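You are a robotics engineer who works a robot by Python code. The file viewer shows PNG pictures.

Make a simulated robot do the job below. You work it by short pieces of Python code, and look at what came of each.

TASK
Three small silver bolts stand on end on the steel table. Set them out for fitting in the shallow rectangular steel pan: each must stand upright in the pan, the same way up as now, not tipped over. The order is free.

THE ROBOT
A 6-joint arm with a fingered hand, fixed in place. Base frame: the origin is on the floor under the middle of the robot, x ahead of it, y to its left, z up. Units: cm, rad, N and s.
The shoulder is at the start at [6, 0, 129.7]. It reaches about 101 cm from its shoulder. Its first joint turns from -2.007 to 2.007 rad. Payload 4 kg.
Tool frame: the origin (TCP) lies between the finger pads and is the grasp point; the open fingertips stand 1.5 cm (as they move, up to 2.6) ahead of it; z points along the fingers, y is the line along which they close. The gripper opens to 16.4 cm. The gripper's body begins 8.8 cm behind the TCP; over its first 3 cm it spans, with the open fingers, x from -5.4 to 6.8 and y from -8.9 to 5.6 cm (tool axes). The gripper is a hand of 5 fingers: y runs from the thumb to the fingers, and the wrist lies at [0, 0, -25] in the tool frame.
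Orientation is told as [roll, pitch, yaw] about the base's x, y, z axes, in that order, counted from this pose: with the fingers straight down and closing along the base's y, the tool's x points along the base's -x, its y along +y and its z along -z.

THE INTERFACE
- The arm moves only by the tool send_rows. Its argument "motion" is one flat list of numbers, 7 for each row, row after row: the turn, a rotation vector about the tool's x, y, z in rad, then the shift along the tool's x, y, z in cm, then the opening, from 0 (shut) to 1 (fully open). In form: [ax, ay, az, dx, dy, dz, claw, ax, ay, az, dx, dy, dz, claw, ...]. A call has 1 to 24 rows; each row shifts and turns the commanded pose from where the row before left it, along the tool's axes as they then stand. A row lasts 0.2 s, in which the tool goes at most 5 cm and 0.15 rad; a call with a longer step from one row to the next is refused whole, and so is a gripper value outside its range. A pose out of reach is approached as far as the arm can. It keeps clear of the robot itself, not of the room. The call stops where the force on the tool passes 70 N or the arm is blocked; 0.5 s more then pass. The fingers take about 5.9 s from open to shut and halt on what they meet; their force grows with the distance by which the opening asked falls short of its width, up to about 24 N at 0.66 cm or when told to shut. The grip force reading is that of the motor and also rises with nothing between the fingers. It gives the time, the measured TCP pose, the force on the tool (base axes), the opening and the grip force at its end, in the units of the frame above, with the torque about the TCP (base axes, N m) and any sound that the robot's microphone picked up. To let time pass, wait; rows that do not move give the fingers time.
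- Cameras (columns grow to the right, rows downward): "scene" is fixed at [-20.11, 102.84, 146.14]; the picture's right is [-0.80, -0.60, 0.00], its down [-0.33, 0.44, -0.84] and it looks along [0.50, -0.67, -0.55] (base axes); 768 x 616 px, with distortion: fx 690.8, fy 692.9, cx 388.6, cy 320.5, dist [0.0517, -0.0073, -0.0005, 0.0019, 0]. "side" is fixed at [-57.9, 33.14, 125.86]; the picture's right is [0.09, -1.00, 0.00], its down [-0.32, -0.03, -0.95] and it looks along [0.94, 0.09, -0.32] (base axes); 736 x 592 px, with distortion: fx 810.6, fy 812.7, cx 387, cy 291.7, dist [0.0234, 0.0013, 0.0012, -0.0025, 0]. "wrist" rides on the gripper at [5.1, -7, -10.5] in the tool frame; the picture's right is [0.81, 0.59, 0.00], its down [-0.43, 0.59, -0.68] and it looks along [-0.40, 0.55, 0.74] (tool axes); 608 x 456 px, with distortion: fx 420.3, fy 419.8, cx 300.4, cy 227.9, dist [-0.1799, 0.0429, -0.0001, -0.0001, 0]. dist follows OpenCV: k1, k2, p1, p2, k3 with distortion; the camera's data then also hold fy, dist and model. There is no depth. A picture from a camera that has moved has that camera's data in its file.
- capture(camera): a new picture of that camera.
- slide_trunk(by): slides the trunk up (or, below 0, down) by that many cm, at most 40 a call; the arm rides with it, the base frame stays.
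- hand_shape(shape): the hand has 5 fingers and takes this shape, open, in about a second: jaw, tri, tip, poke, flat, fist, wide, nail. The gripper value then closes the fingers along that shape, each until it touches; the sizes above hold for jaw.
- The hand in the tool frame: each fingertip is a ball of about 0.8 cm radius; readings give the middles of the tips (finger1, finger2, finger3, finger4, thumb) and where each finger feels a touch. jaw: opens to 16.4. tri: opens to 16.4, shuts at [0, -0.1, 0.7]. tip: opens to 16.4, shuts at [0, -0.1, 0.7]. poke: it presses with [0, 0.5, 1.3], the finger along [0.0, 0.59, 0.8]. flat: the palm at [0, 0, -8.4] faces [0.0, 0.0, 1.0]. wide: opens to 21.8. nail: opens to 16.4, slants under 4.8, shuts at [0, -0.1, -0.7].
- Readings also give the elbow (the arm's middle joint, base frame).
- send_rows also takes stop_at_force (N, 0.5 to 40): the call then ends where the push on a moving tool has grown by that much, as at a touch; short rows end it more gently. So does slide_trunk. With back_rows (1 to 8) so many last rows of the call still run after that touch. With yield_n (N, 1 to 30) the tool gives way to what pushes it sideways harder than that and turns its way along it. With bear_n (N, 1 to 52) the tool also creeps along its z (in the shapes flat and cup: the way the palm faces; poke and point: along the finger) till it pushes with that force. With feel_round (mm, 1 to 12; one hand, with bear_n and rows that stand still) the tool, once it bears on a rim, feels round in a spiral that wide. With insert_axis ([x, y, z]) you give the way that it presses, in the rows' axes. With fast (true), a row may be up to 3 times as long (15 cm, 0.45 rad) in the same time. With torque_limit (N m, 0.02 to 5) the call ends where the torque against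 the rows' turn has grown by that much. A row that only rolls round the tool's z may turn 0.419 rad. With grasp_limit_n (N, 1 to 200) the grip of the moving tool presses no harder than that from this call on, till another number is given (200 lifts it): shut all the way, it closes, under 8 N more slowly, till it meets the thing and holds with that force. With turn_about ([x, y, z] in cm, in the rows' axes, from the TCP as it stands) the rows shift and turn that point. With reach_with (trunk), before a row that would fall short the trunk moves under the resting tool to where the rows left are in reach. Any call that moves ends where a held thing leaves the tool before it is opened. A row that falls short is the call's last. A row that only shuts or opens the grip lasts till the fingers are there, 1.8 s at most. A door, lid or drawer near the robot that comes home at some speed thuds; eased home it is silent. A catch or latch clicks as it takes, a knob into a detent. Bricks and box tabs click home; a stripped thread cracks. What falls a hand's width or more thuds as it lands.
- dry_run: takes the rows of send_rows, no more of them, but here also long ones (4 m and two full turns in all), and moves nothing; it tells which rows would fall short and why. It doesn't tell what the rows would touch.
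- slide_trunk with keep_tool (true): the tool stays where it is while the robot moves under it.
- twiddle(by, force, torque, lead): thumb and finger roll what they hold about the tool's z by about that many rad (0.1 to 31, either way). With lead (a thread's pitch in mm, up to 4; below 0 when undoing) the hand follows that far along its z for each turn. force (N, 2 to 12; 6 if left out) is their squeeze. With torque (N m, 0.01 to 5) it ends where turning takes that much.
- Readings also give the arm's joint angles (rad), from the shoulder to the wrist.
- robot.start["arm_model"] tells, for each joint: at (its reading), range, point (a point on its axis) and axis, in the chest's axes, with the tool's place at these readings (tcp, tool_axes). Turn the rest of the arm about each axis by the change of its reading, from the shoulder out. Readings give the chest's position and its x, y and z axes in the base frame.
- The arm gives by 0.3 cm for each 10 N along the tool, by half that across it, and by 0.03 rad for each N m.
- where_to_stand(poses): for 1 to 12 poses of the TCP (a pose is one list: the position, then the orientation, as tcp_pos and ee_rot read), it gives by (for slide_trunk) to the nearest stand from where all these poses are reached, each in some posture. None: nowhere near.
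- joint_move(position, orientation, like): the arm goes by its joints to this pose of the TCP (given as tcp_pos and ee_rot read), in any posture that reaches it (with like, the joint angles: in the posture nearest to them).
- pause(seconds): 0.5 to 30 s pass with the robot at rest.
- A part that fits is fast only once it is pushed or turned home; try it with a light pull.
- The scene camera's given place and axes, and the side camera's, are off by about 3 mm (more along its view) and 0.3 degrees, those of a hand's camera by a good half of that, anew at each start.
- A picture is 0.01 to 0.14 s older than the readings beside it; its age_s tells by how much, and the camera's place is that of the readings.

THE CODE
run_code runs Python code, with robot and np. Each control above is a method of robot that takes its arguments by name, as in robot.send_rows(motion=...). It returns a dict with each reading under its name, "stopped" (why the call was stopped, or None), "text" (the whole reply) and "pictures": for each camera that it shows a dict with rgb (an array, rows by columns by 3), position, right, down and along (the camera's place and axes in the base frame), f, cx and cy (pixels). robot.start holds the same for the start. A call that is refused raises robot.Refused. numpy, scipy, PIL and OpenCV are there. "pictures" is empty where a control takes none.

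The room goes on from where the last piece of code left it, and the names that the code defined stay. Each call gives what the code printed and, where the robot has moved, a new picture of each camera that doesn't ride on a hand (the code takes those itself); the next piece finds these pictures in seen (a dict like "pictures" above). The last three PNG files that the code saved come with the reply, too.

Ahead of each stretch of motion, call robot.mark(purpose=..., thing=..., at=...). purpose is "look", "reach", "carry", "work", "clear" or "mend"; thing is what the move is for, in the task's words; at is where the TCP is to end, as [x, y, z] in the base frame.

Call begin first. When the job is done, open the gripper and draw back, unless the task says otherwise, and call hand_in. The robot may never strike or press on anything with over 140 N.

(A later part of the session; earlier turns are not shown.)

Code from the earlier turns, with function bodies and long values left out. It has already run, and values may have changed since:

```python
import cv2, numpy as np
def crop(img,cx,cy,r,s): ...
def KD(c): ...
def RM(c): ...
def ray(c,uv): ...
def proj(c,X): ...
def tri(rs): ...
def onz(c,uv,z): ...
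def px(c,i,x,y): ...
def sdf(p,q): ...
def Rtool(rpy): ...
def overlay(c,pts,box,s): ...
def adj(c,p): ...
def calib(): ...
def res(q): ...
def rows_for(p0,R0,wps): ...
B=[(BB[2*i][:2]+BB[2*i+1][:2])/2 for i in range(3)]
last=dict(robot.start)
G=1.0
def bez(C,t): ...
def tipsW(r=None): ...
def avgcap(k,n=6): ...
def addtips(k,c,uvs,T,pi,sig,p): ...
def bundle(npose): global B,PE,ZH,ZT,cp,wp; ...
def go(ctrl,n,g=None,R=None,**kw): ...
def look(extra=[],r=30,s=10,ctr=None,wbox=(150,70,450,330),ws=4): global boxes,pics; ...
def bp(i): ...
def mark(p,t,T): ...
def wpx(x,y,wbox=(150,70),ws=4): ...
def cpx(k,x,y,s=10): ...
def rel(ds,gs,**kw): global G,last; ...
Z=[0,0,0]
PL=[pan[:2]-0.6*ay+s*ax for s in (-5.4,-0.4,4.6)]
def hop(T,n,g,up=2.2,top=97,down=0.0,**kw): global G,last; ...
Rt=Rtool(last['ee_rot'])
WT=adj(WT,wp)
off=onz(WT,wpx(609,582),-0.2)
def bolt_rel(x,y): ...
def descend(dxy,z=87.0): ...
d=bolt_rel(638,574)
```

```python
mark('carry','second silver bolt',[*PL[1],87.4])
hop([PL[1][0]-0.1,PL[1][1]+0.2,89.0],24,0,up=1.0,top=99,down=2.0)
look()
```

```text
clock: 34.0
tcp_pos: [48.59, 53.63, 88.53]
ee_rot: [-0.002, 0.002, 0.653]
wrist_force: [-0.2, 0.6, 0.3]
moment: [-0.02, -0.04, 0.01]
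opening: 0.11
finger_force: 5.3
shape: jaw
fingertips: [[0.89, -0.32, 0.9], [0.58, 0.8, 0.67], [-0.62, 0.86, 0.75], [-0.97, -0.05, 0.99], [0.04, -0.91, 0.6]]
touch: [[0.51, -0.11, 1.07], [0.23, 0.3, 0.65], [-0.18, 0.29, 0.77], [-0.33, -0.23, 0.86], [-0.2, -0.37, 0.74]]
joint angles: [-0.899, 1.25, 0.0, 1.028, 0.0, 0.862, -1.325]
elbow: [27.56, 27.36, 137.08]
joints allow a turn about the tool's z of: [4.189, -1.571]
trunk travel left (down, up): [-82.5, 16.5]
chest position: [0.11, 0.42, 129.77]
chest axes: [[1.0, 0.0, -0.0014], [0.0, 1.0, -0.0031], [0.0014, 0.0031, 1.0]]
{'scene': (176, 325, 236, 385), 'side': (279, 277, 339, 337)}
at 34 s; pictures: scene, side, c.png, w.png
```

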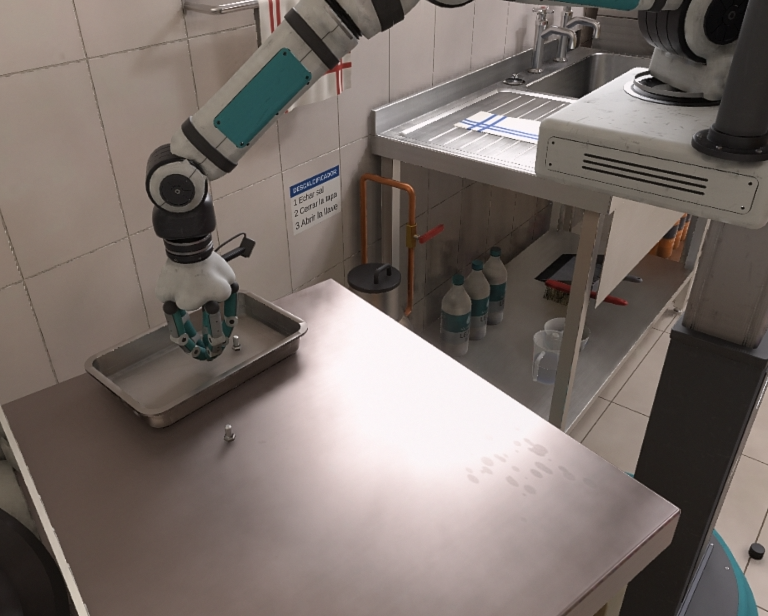

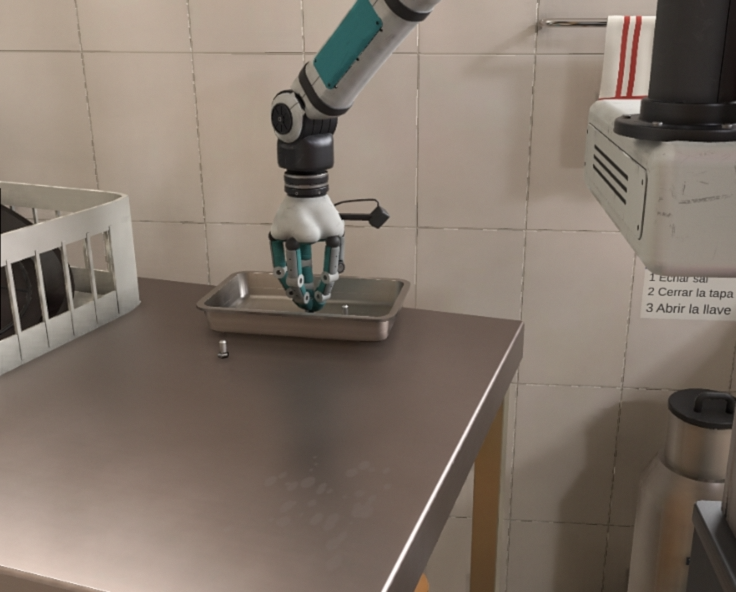

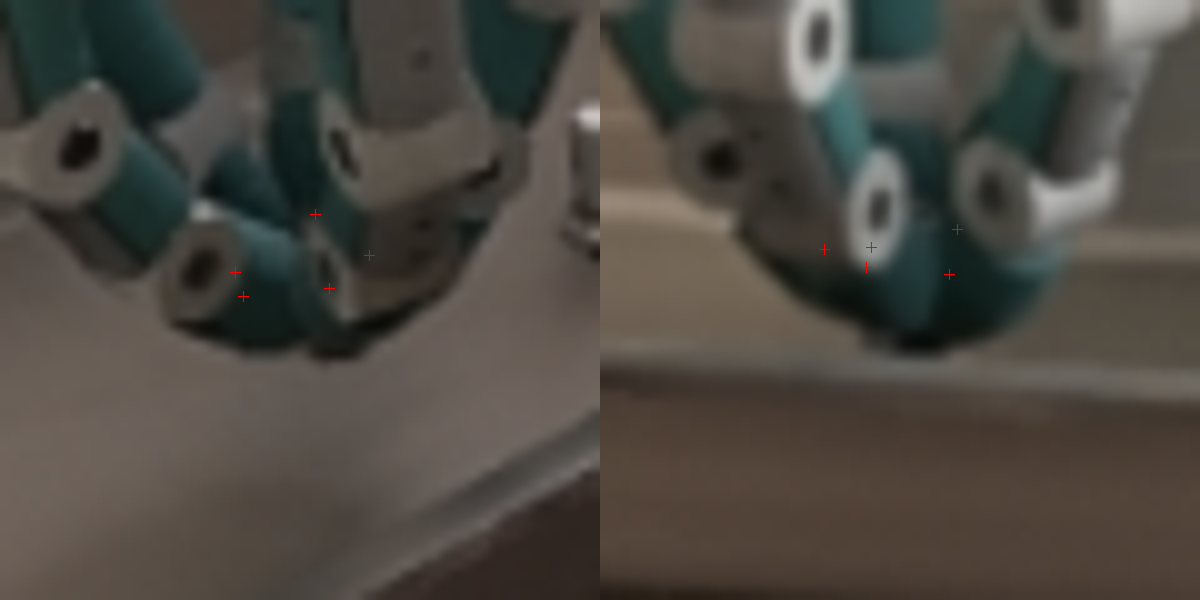

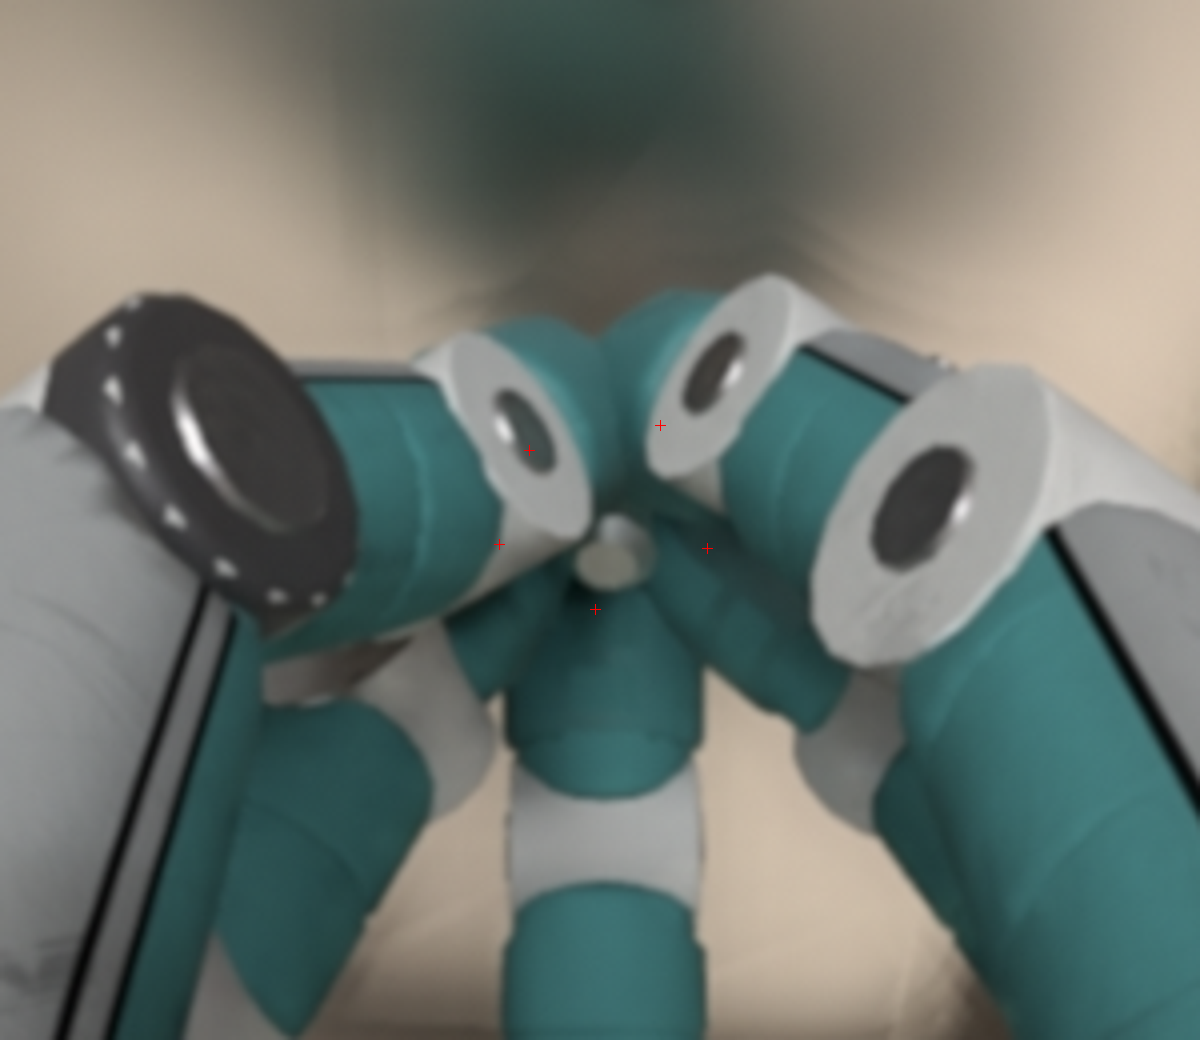

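```python
ds=[[0,0,-.2]]*2+[[0,0,-.12]]*10
rel(ds,[0]*len(ds),stop_at_force=2.5)
look()
```

```text
clock: 36.2
tcp_pos: [48.4, 53.54, 87.67]
ee_rot: [-0.002, 0.002, 0.653]
wrist_force: [0.9, 0.0, 1.2]
moment: [0.02, 0.0, -0.03]
opening: 0.18
finger_force: 5.7
shape: jaw
fingertips: [[0.89, -0.32, 0.9], [0.58, 0.8, 0.67], [-0.62, 0.86, 0.75], [-0.97, -0.05, 0.99], [0.04, -0.91, 0.6]]
touch: [[0.54, -0.13, 1.04], [0.21, 0.41, 0.72], [-0.2, 0.31, 0.69], [-0.38, -0.21, 1.03], [-0.11, -0.39, 0.61]]
joint angles: [-0.901, 1.272, 0.0, 1.009, 0.0, 0.859, -1.323]
elbow: [27.45, 27.15, 136.54]
joints allow a turn about the tool's z of: [4.189, -1.571]
trunk travel left (down, up): [-82.5, 16.5]
chest position: [0.11, 0.41, 129.77]
chest axes: [[1.0, 0.0, -0.0014], [0.0, 1.0, -0.003], [0.0014, 0.003, 1.0]]
stopped in row 8: the force on the tool changed by as much as was asked; the commanded pose now lies on the row's line, as far along as the tool got
{'scene': (179, 330, 239, 390), 'side': (279, 283, 339, 343)}
at 36 s; pictures: scene, side, c.png, w.png
```

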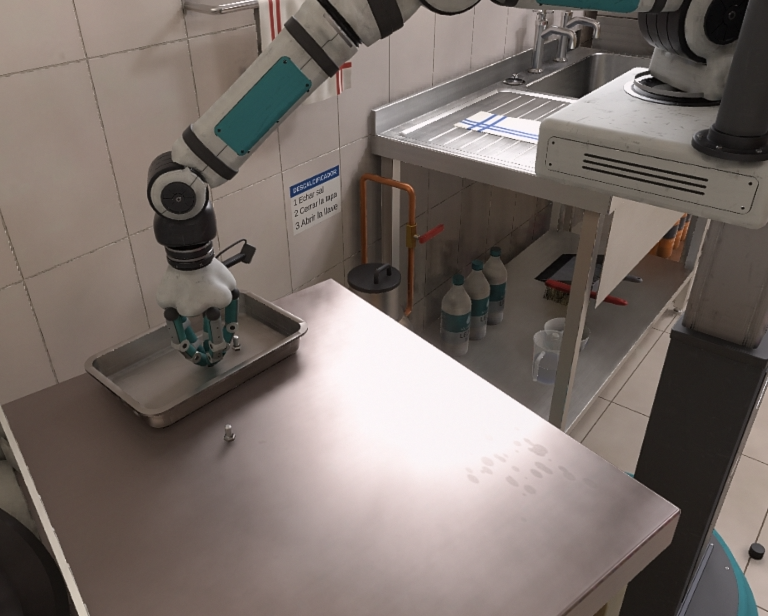

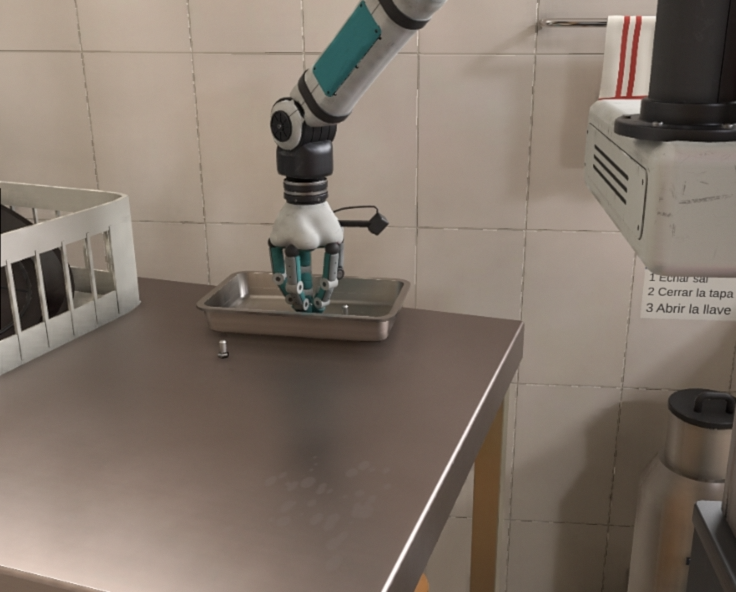

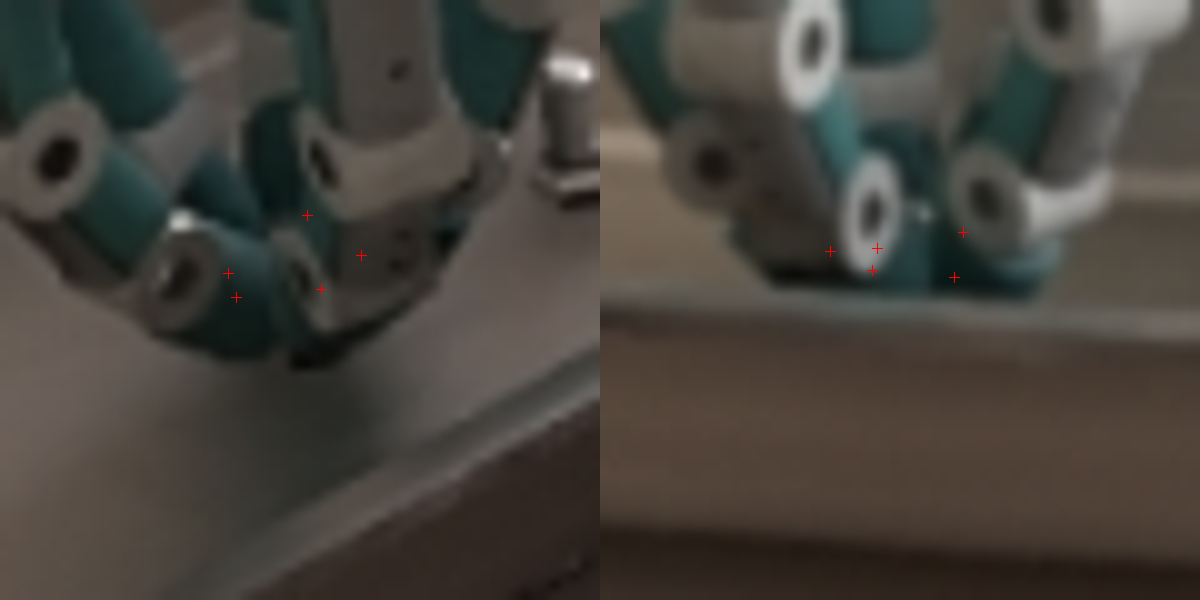

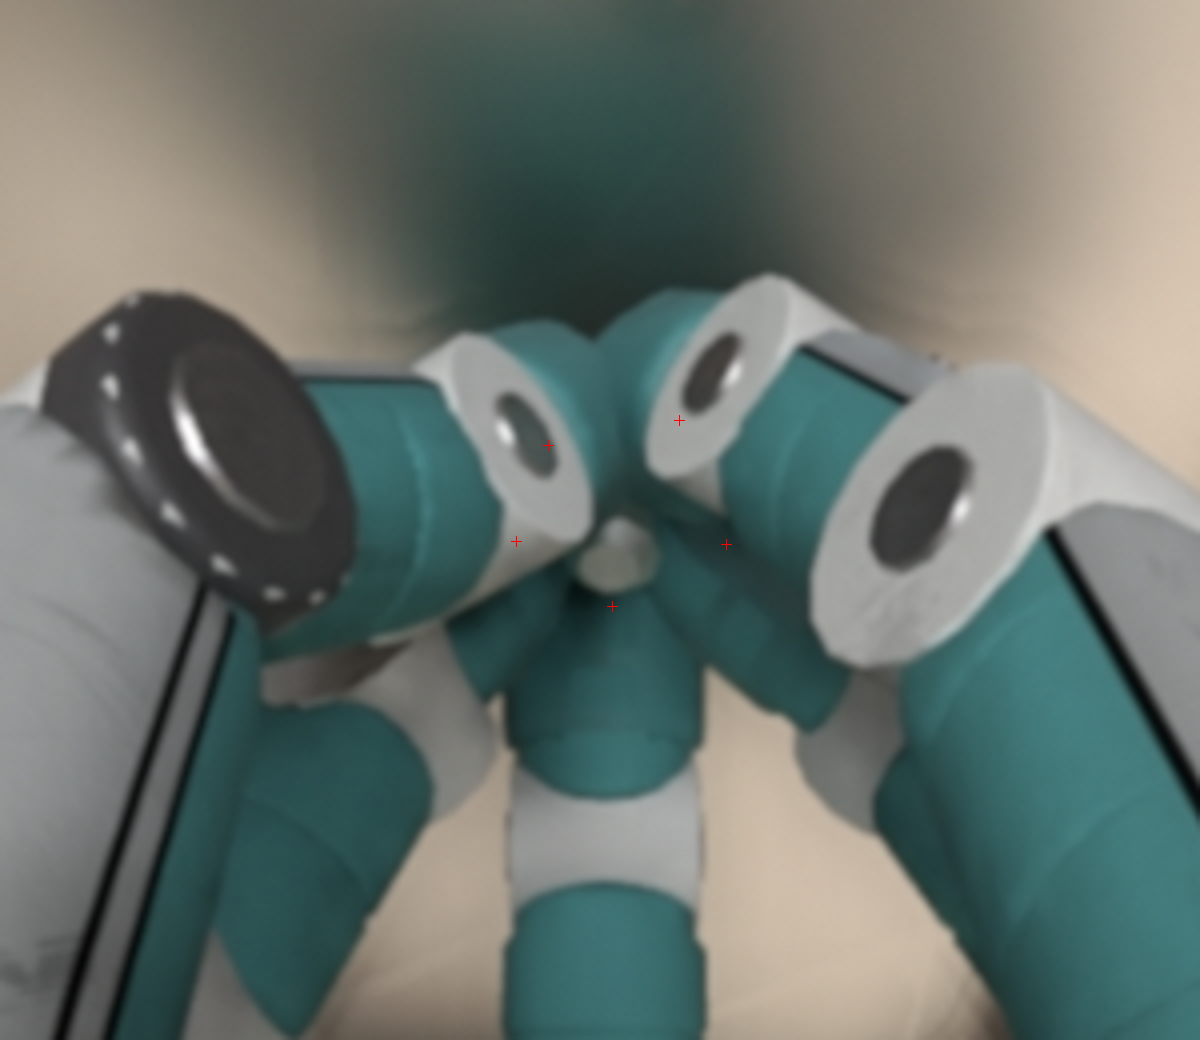

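```python
mark('clear','second silver bolt',last['tcp_pos'])
rel([Z,Z],[0.09,0.15])
look()
```

```text
clock: 38.0
tcp_pos: [48.41, 53.49, 87.68]
ee_rot: [-0.002, 0.002, 0.653]
wrist_force: [-0.7, -0.4, -0.1]
mean force: [0.13, 0.06, 0.2]
moment: [0.01, 0.0, 0.01]
opening: 2.5
finger_force: 0.0
shape: jaw
fingertips: [[1.86, -0.6, 0.69], [1.18, 1.66, 0.58], [-1.17, 1.75, 0.73], [-1.87, -0.62, 0.72], [0.04, -1.98, 0.59]]
joint angles: [-0.901, 1.272, 0.0, 1.011, 0.0, 0.857, -1.323]
elbow: [27.45, 27.15, 136.54]
joints allow a turn about the tool's z of: [4.189, -1.571]
trunk travel left (down, up): [-82.5, 16.5]
chest position: [0.11, 0.42, 129.77]
chest axes: [[1.0, 0.0, -0.0014], [0.0, 1.0, -0.0031], [0.0014, 0.0031, 1.0]]
{'scene': (179, 330, 239, 390), 'side': (280, 283, 340, 343)}
at 38 s; pictures: scene, side, c.png, w.png
```

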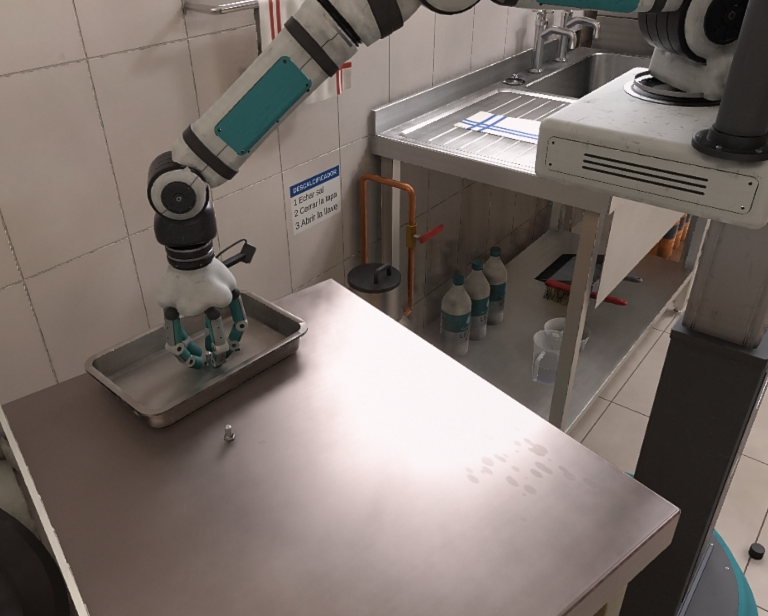

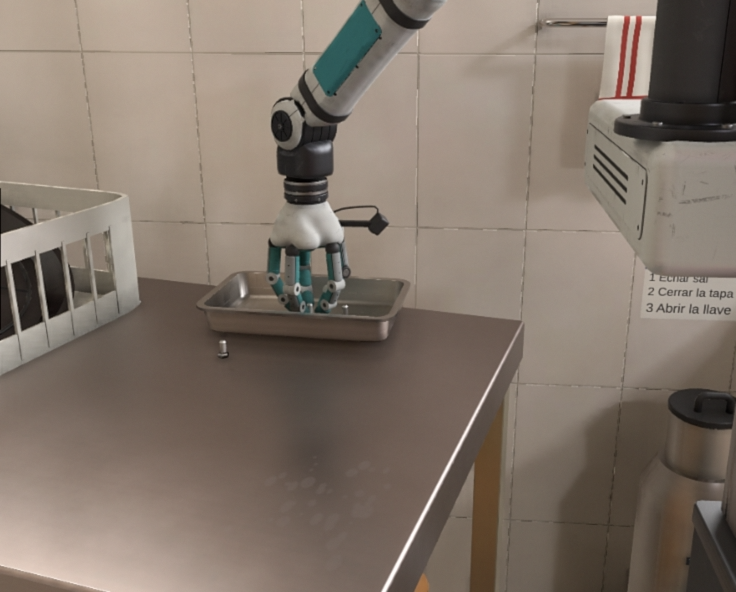

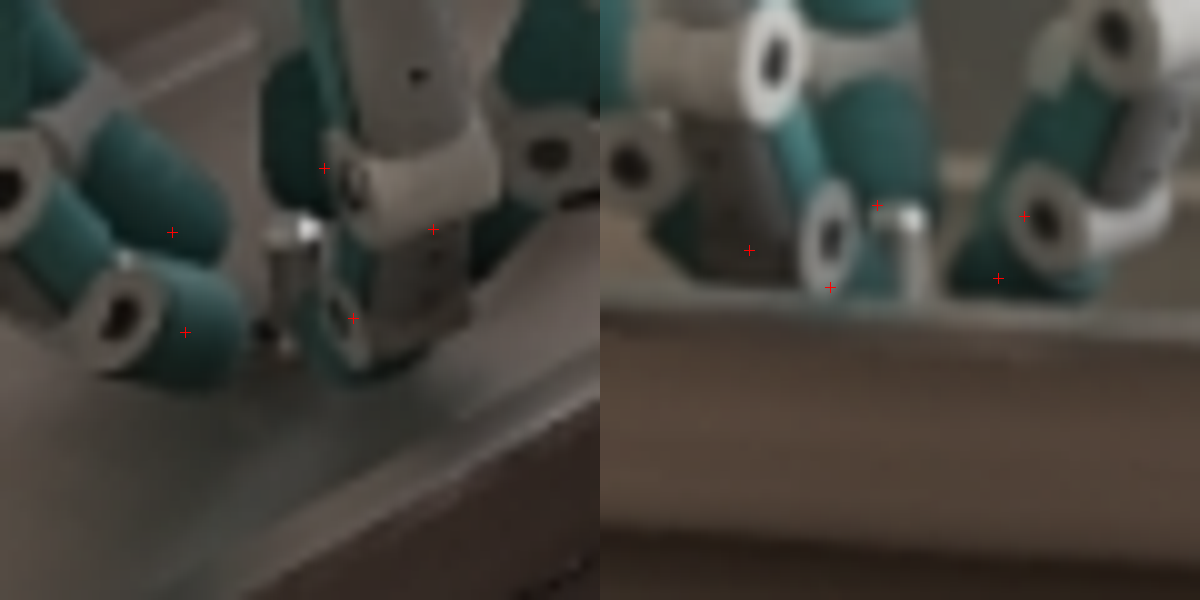

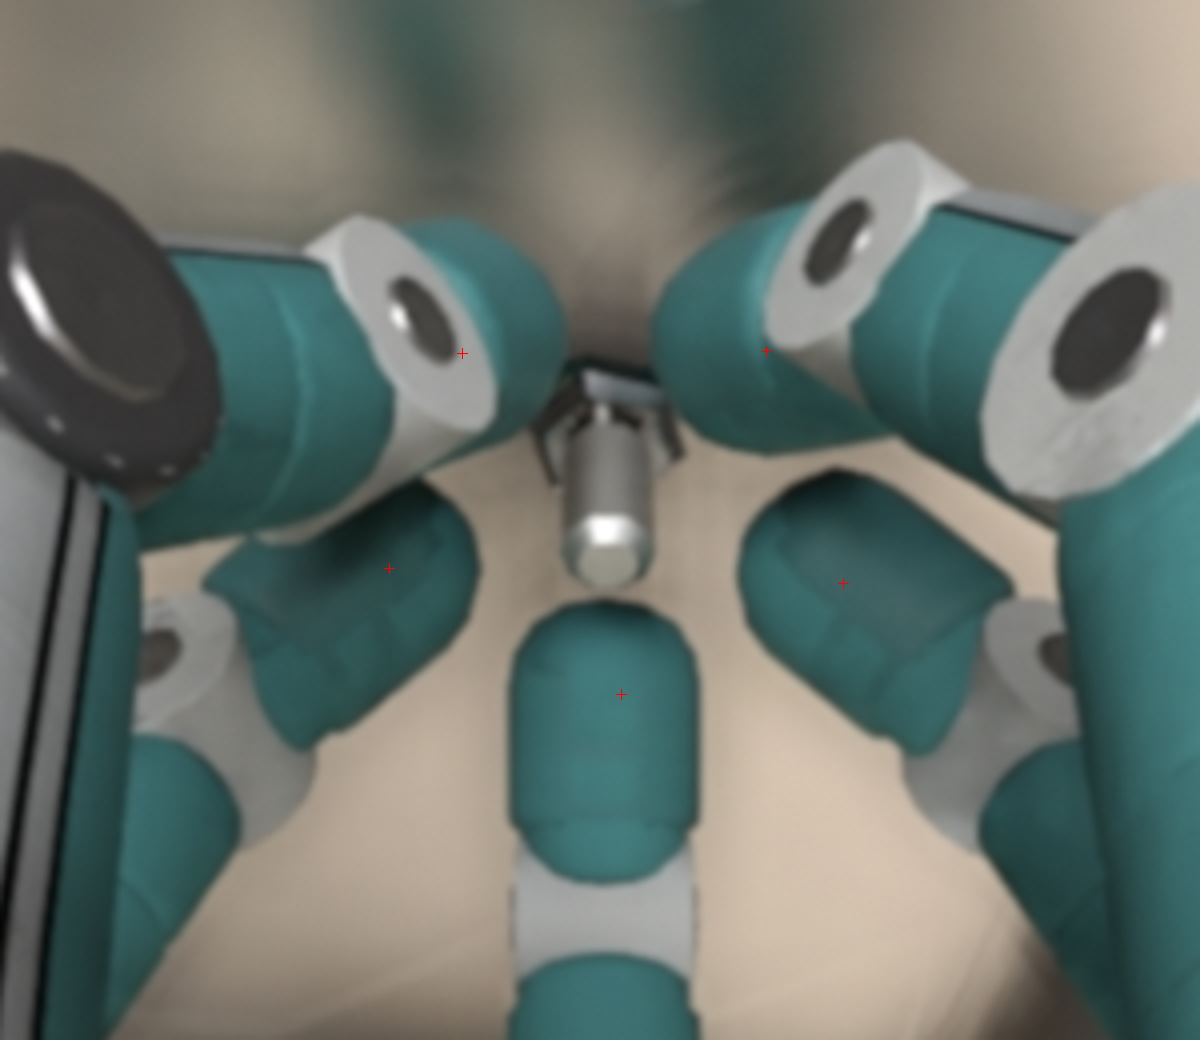

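```python
mark('reach','third silver bolt',[*B[1],87.0])
hop([*B[1],89.5],15,0.15,up=2.2,top=96.5,down=0.8)
look(bp(1))
```

```text
clock: 41.2
tcp_pos: [34.85, 62.32, 89.52]
ee_rot: [-0.002, 0.002, 0.653]
wrist_force: [0.5, 0.1, -0.3]
moment: [-0.02, 0.0, 0.01]
opening: 2.51
finger_force: 0.0
shape: jaw
fingertips: [[1.86, -0.6, 0.69], [1.18, 1.66, 0.58], [-1.17, 1.75, 0.73], [-1.87, -0.62, 0.72], [0.04, -1.98, 0.59]]
joint angles: [-1.136, 1.239, 0.0, 1.023, 0.0, 0.878, -1.087]
elbow: [20.49, 31.45, 137.77]
joints allow a turn about the tool's z of: [4.014, -1.92]
trunk travel left (down, up): [-82.5, 16.5]
chest position: [0.09, 0.51, 129.72]
chest axes: [[1.0, 0.0, -0.0009], [0.0, 1.0, -0.0034], [0.0009, 0.0034, 1.0]]
{'scene': (195, 391, 255, 451), 'side': (190, 304, 250, 364)}
at 41 s; pictures: scene, side, c.png, w.png
```

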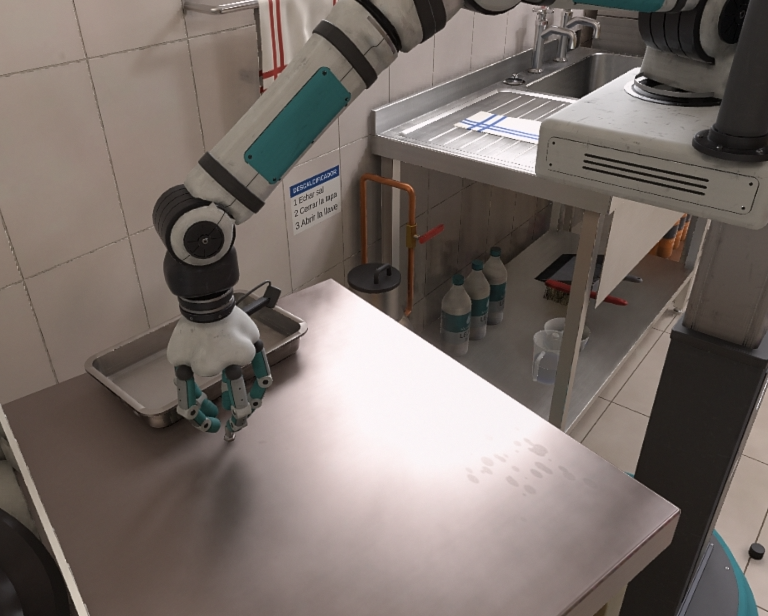

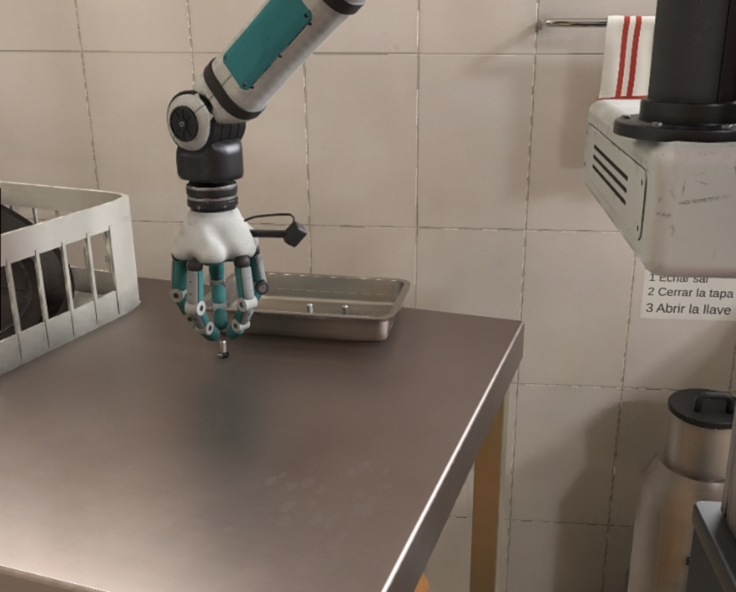

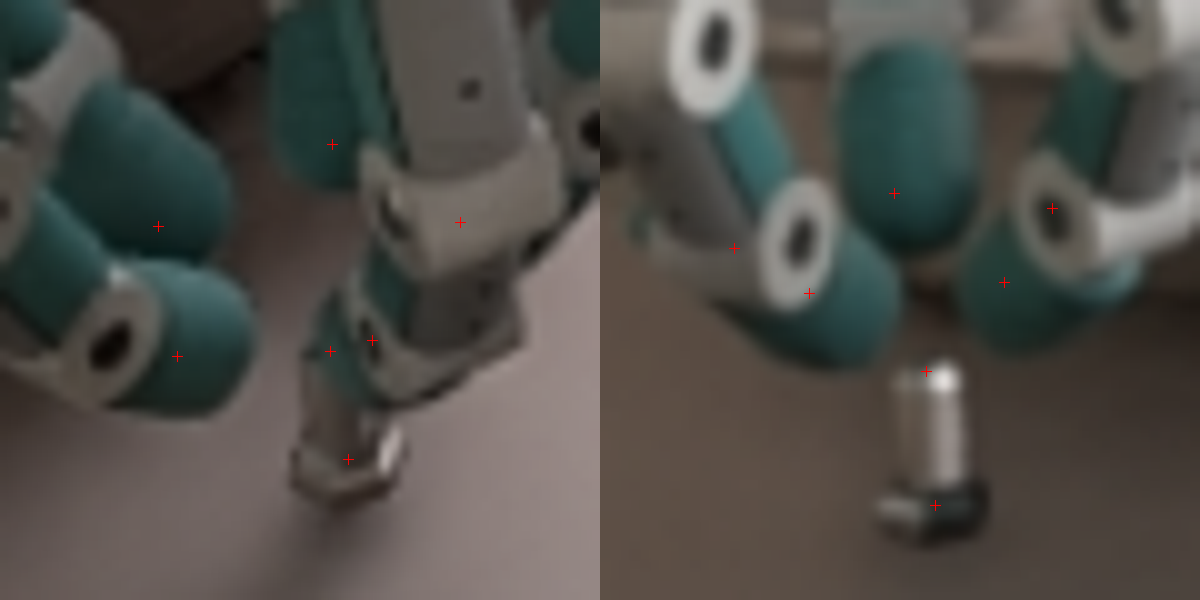

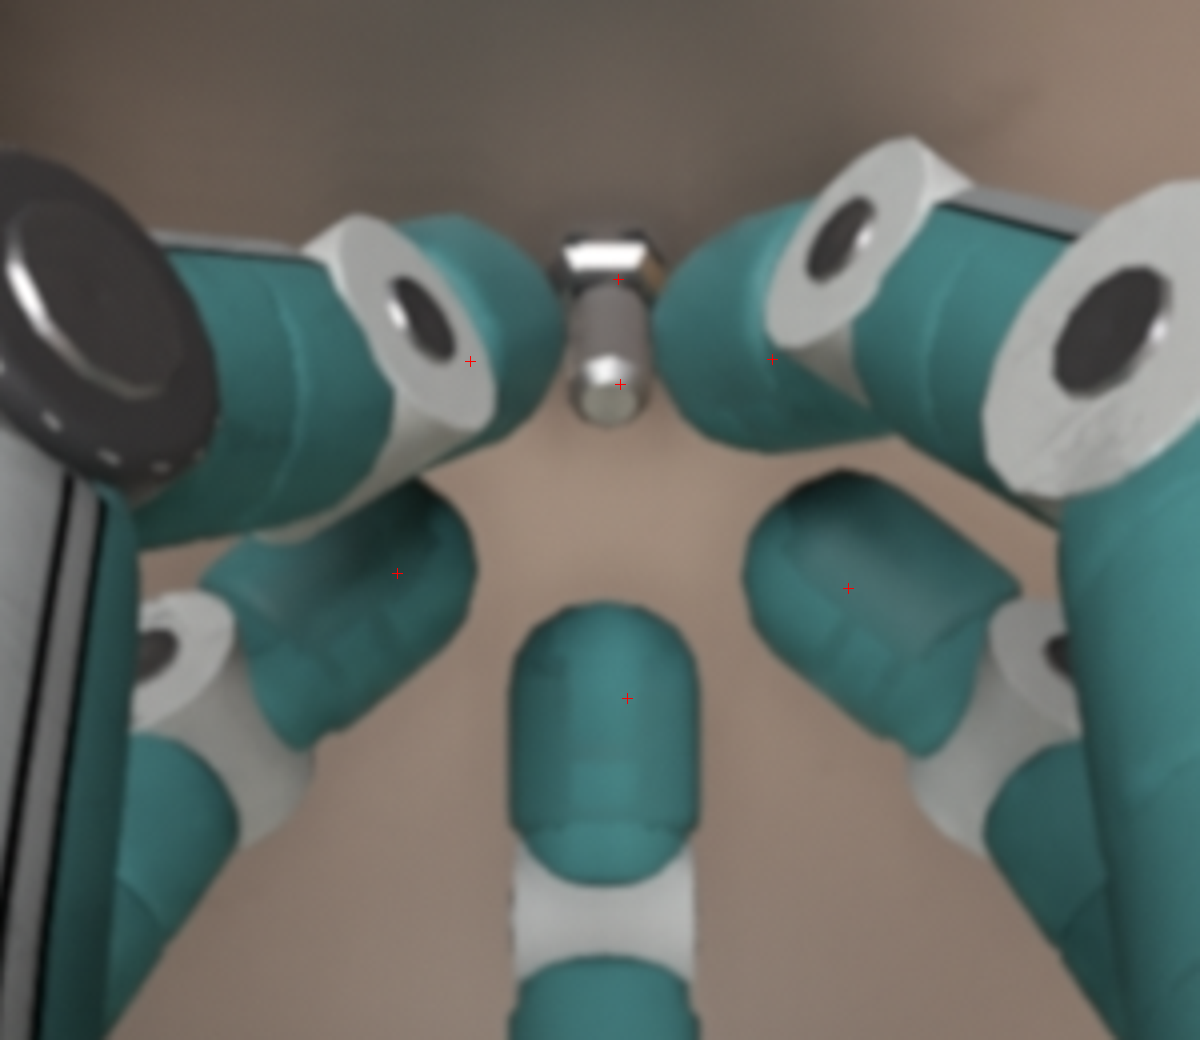

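```python
d=bolt_rel(608,404); print(d, B[1]-last['tcp_pos'][:2])
descend(0.7*d[:2]+0.3*(B[1]-last['tcp_pos'][:2])+[-0.03,0],z=86.97)
look(bp(1),ctr=[*B[1],86.5])
```

```text
[-0.002  0.073 -2.32 ] [-0.009 -0.197]
clock: 43.1
tcp_pos: [34.99, 62.21, 86.96]
ee_rot: [-0.002, 0.002, 0.653]
wrist_force: [-0.8, 0.5, 0.2]
moment: [0.03, -0.03, -0.02]
opening: 2.15
finger_force: 0.1
shape: jaw
fingertips: [[1.79, -0.63, 0.69], [1.13, 1.5, 0.6], [-1.09, 1.5, 0.66], [-1.77, -0.57, 0.61], [-0.02, -1.9, 0.72]]
joint angles: [-1.134, 1.297, 0.0, 0.979, 0.0, 0.864, -1.089]
elbow: [20.8, 31.86, 135.45]
joints allow a turn about the tool's z of: [4.014, -1.92]
trunk travel left (down, up): [-82.5, 16.5]
chest position: [0.09, 0.52, 129.72]
chest axes: [[1.0, 0.0, -0.0009], [0.0, 1.0, -0.0035], [0.0009, 0.0035, 1.0]]
{'scene': (198, 400, 258, 460), 'side': (192, 315, 252, 375)}
at 43 s; pictures: scene, side, c.png, w.png
```

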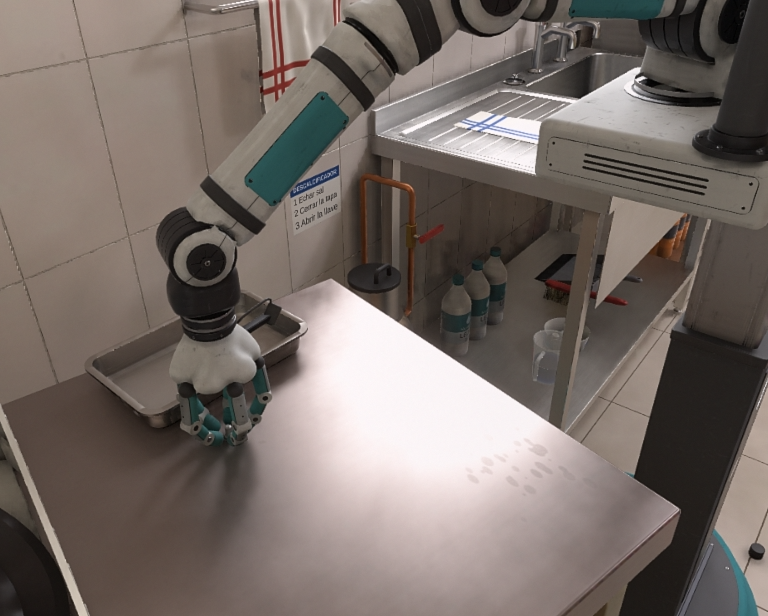

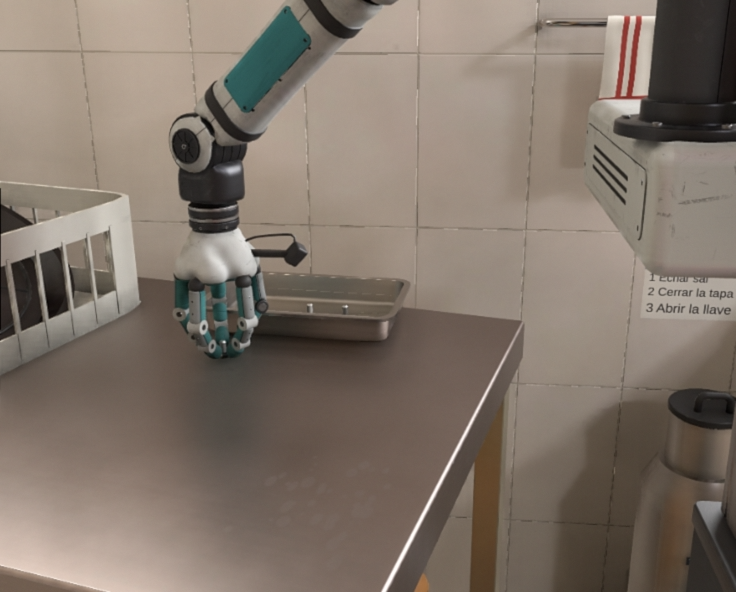

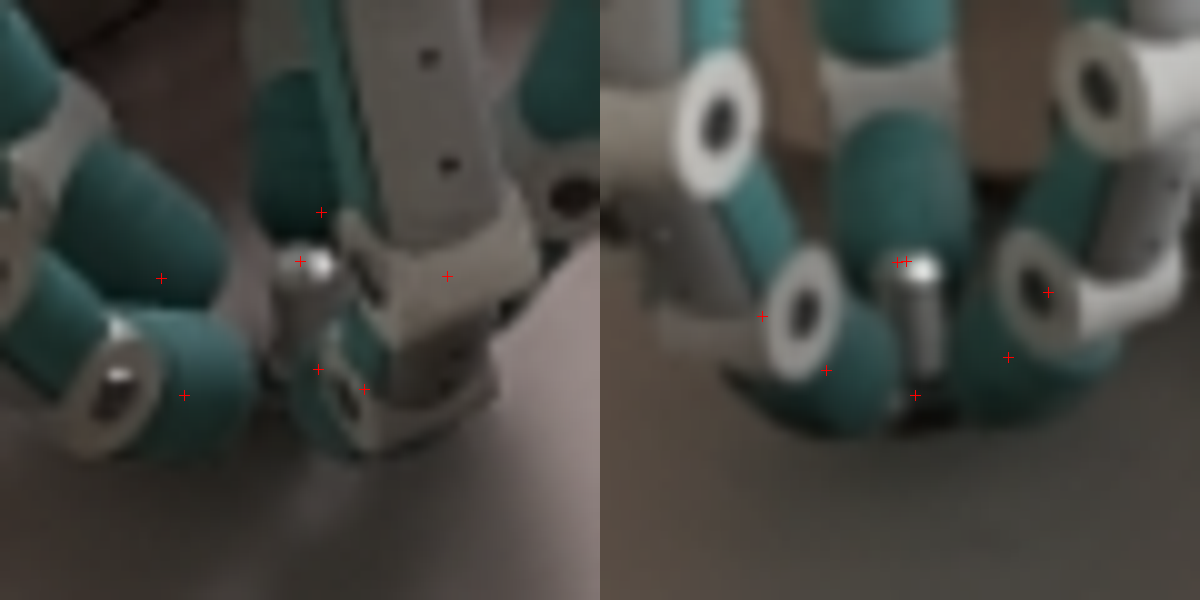

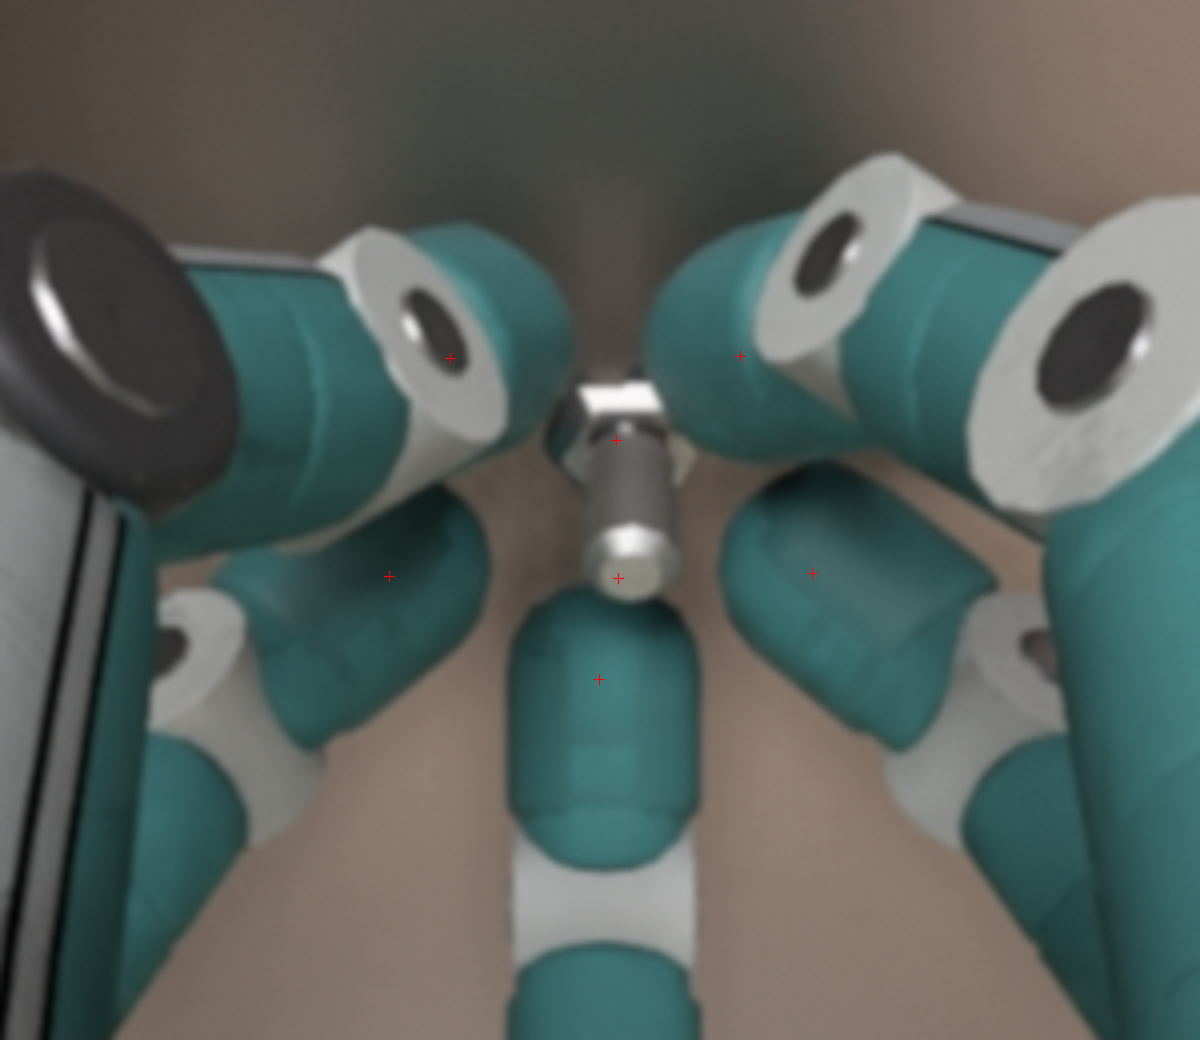

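```python
d=bolt_rel(630,577); print(d)
rel([[-0.19,-0.04,0],Z,Z,Z],[0.13,0,0,0],grasp_limit_n=6)
look(bp(1),ctr=[*B[1],86.5])
```

```text
[-0.16  -0.089  0.24 ]
clock: 44.9
tcp_pos: [34.79, 62.33, 87.15]
ee_rot: [-0.002, 0.002, 0.653]
wrist_force: [0.0, -0.7, 1.4]
mean force: [0.27, -0.05, 3.19]
moment: [-0.05, 0.0, 0.03]
opening: 0.0
finger_force: 5.8
shape: jaw
fingertips: [[0.83, -0.2, 0.87], [0.58, 0.78, 0.79], [-0.58, 0.89, 0.77], [-0.89, -0.3, 0.7], [0.05, -0.8, 0.81]]
touch: [[0.39, -0.12, 0.95], [0.28, 0.35, 0.93], [-0.38, 0.38, 0.84], [-0.38, -0.01, 0.63], [0.0, -0.36, 0.79]]
joint angles: [-1.136, 1.292, 0.0, 0.988, 0.0, 0.86, -1.087]
elbow: [20.34, 31.55, 135.4]
joints allow a turn about the tool's z of: [4.014, -1.92]
trunk travel left (down, up): [-82.5, 16.5]
chest position: [0.07, 0.48, 129.72]
chest axes: [[1.0, 0.0, -0.0007], [0.0, 1.0, -0.0032], [0.0007, 0.0032, 1.0]]
{'scene': (198, 400, 258, 460), 'side': (192, 315, 252, 375)}
at 45 s; pictures: scene, side, c.png, w.png
```

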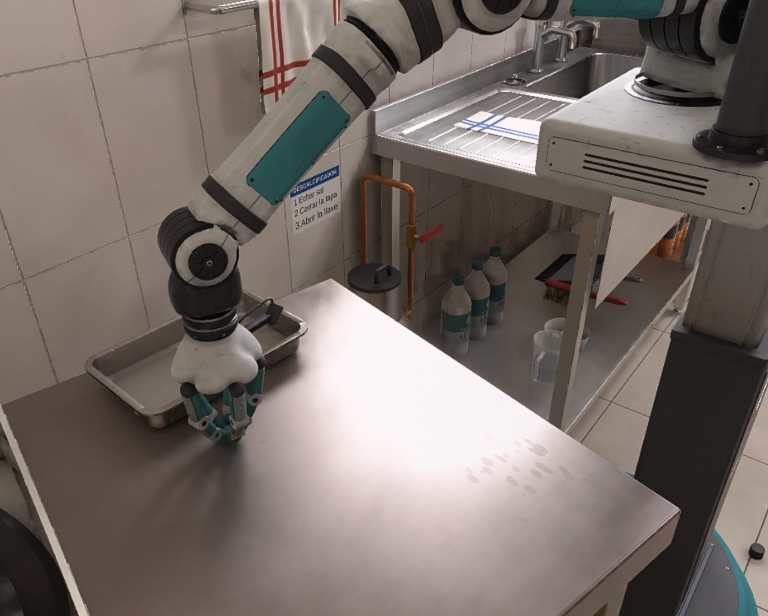

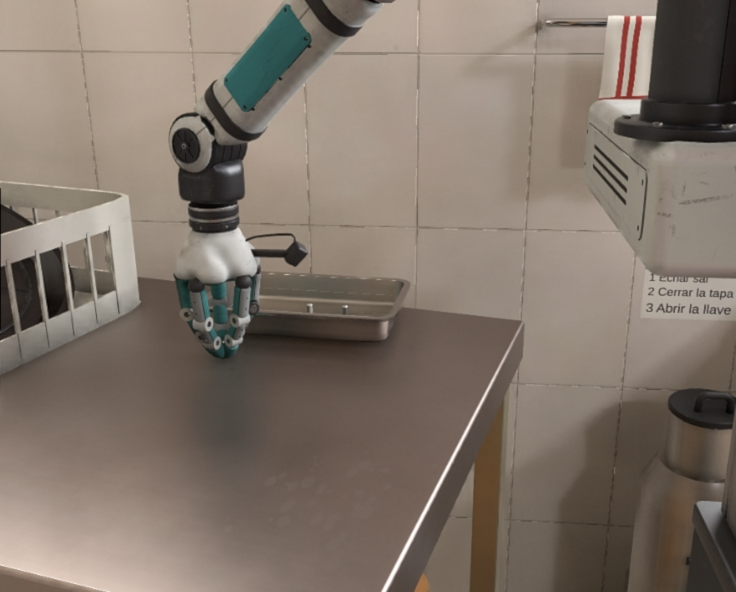

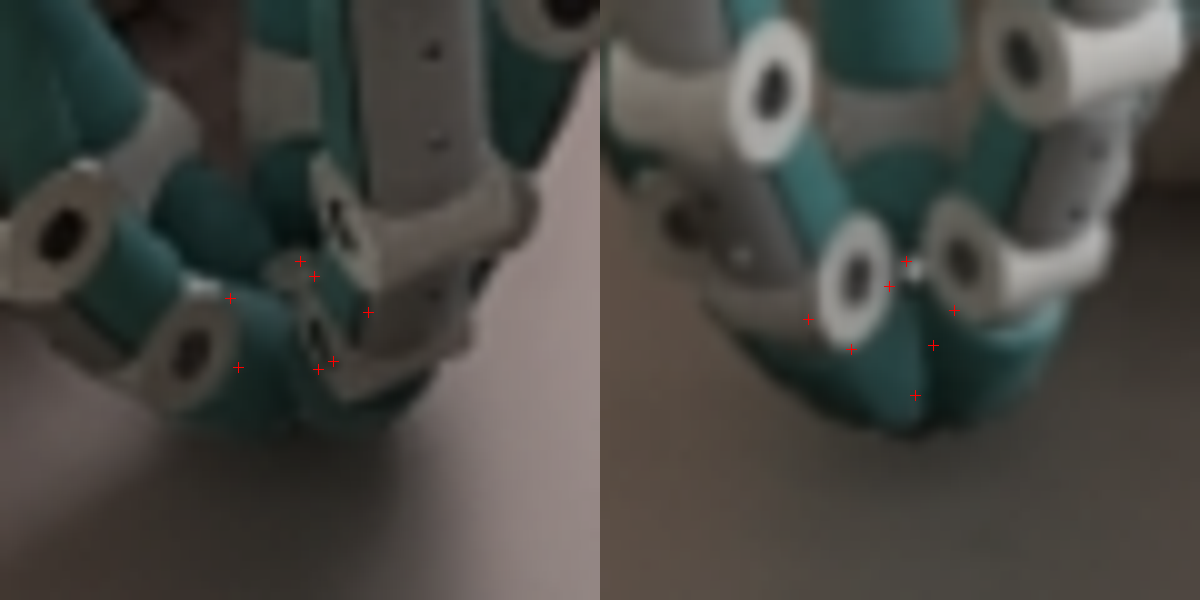

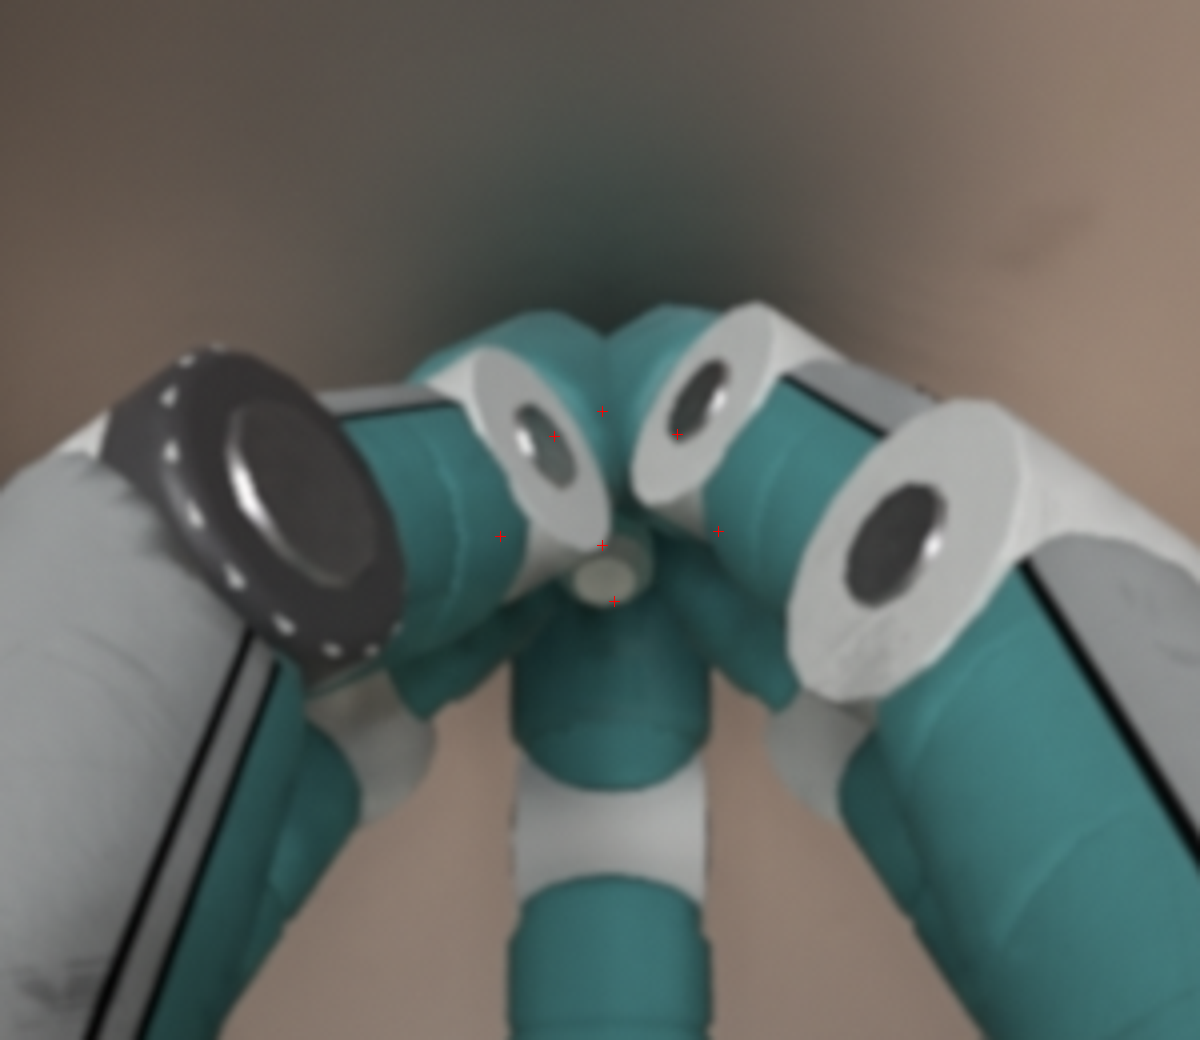

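```python
mark('carry','third silver bolt',[48.85,58.45,87.5])
hop([48.8,58.45,88.8],17,0,up=2.5,top=96.5,down=1.5)
look()
```

```text
clock: 48.6
tcp_pos: [48.7, 58.29, 88.58]
ee_rot: [-0.002, 0.002, 0.653]
wrist_force: [0.3, -0.1, 0.3]
moment: [0.01, 0.01, 0.0]
opening: 0.0
finger_force: 4.2
shape: jaw
fingertips: [[0.83, -0.2, 0.87], [0.59, 0.78, 0.95], [-0.66, 0.9, 0.85], [-1.04, -0.18, 0.69], [0.05, -0.8, 0.81]]
touch: [[0.38, -0.03, 0.91], [0.26, 0.37, 0.85], [-0.36, 0.32, 0.81], [-0.54, 0.13, 0.75], [-0.06, -0.3, 0.75]]
joint angles: [-0.937, 1.407, 0.0, 0.716, 0.0, 1.019, -1.285]
elbow: [27.13, 28.61, 131.67]
joints allow a turn about the tool's z of: [4.189, -1.745]
trunk travel left (down, up): [-82.5, 16.5]
chest position: [0.23, 0.44, 129.69]
chest axes: [[1.0, 0.0, -0.0014], [0.0, 1.0, -0.0032], [0.0014, 0.0032, 1.0]]
{'scene': (150, 340, 210, 400), 'side': (246, 275, 306, 335)}
at 49 s; pictures: scene, side, c.png, w.png
```

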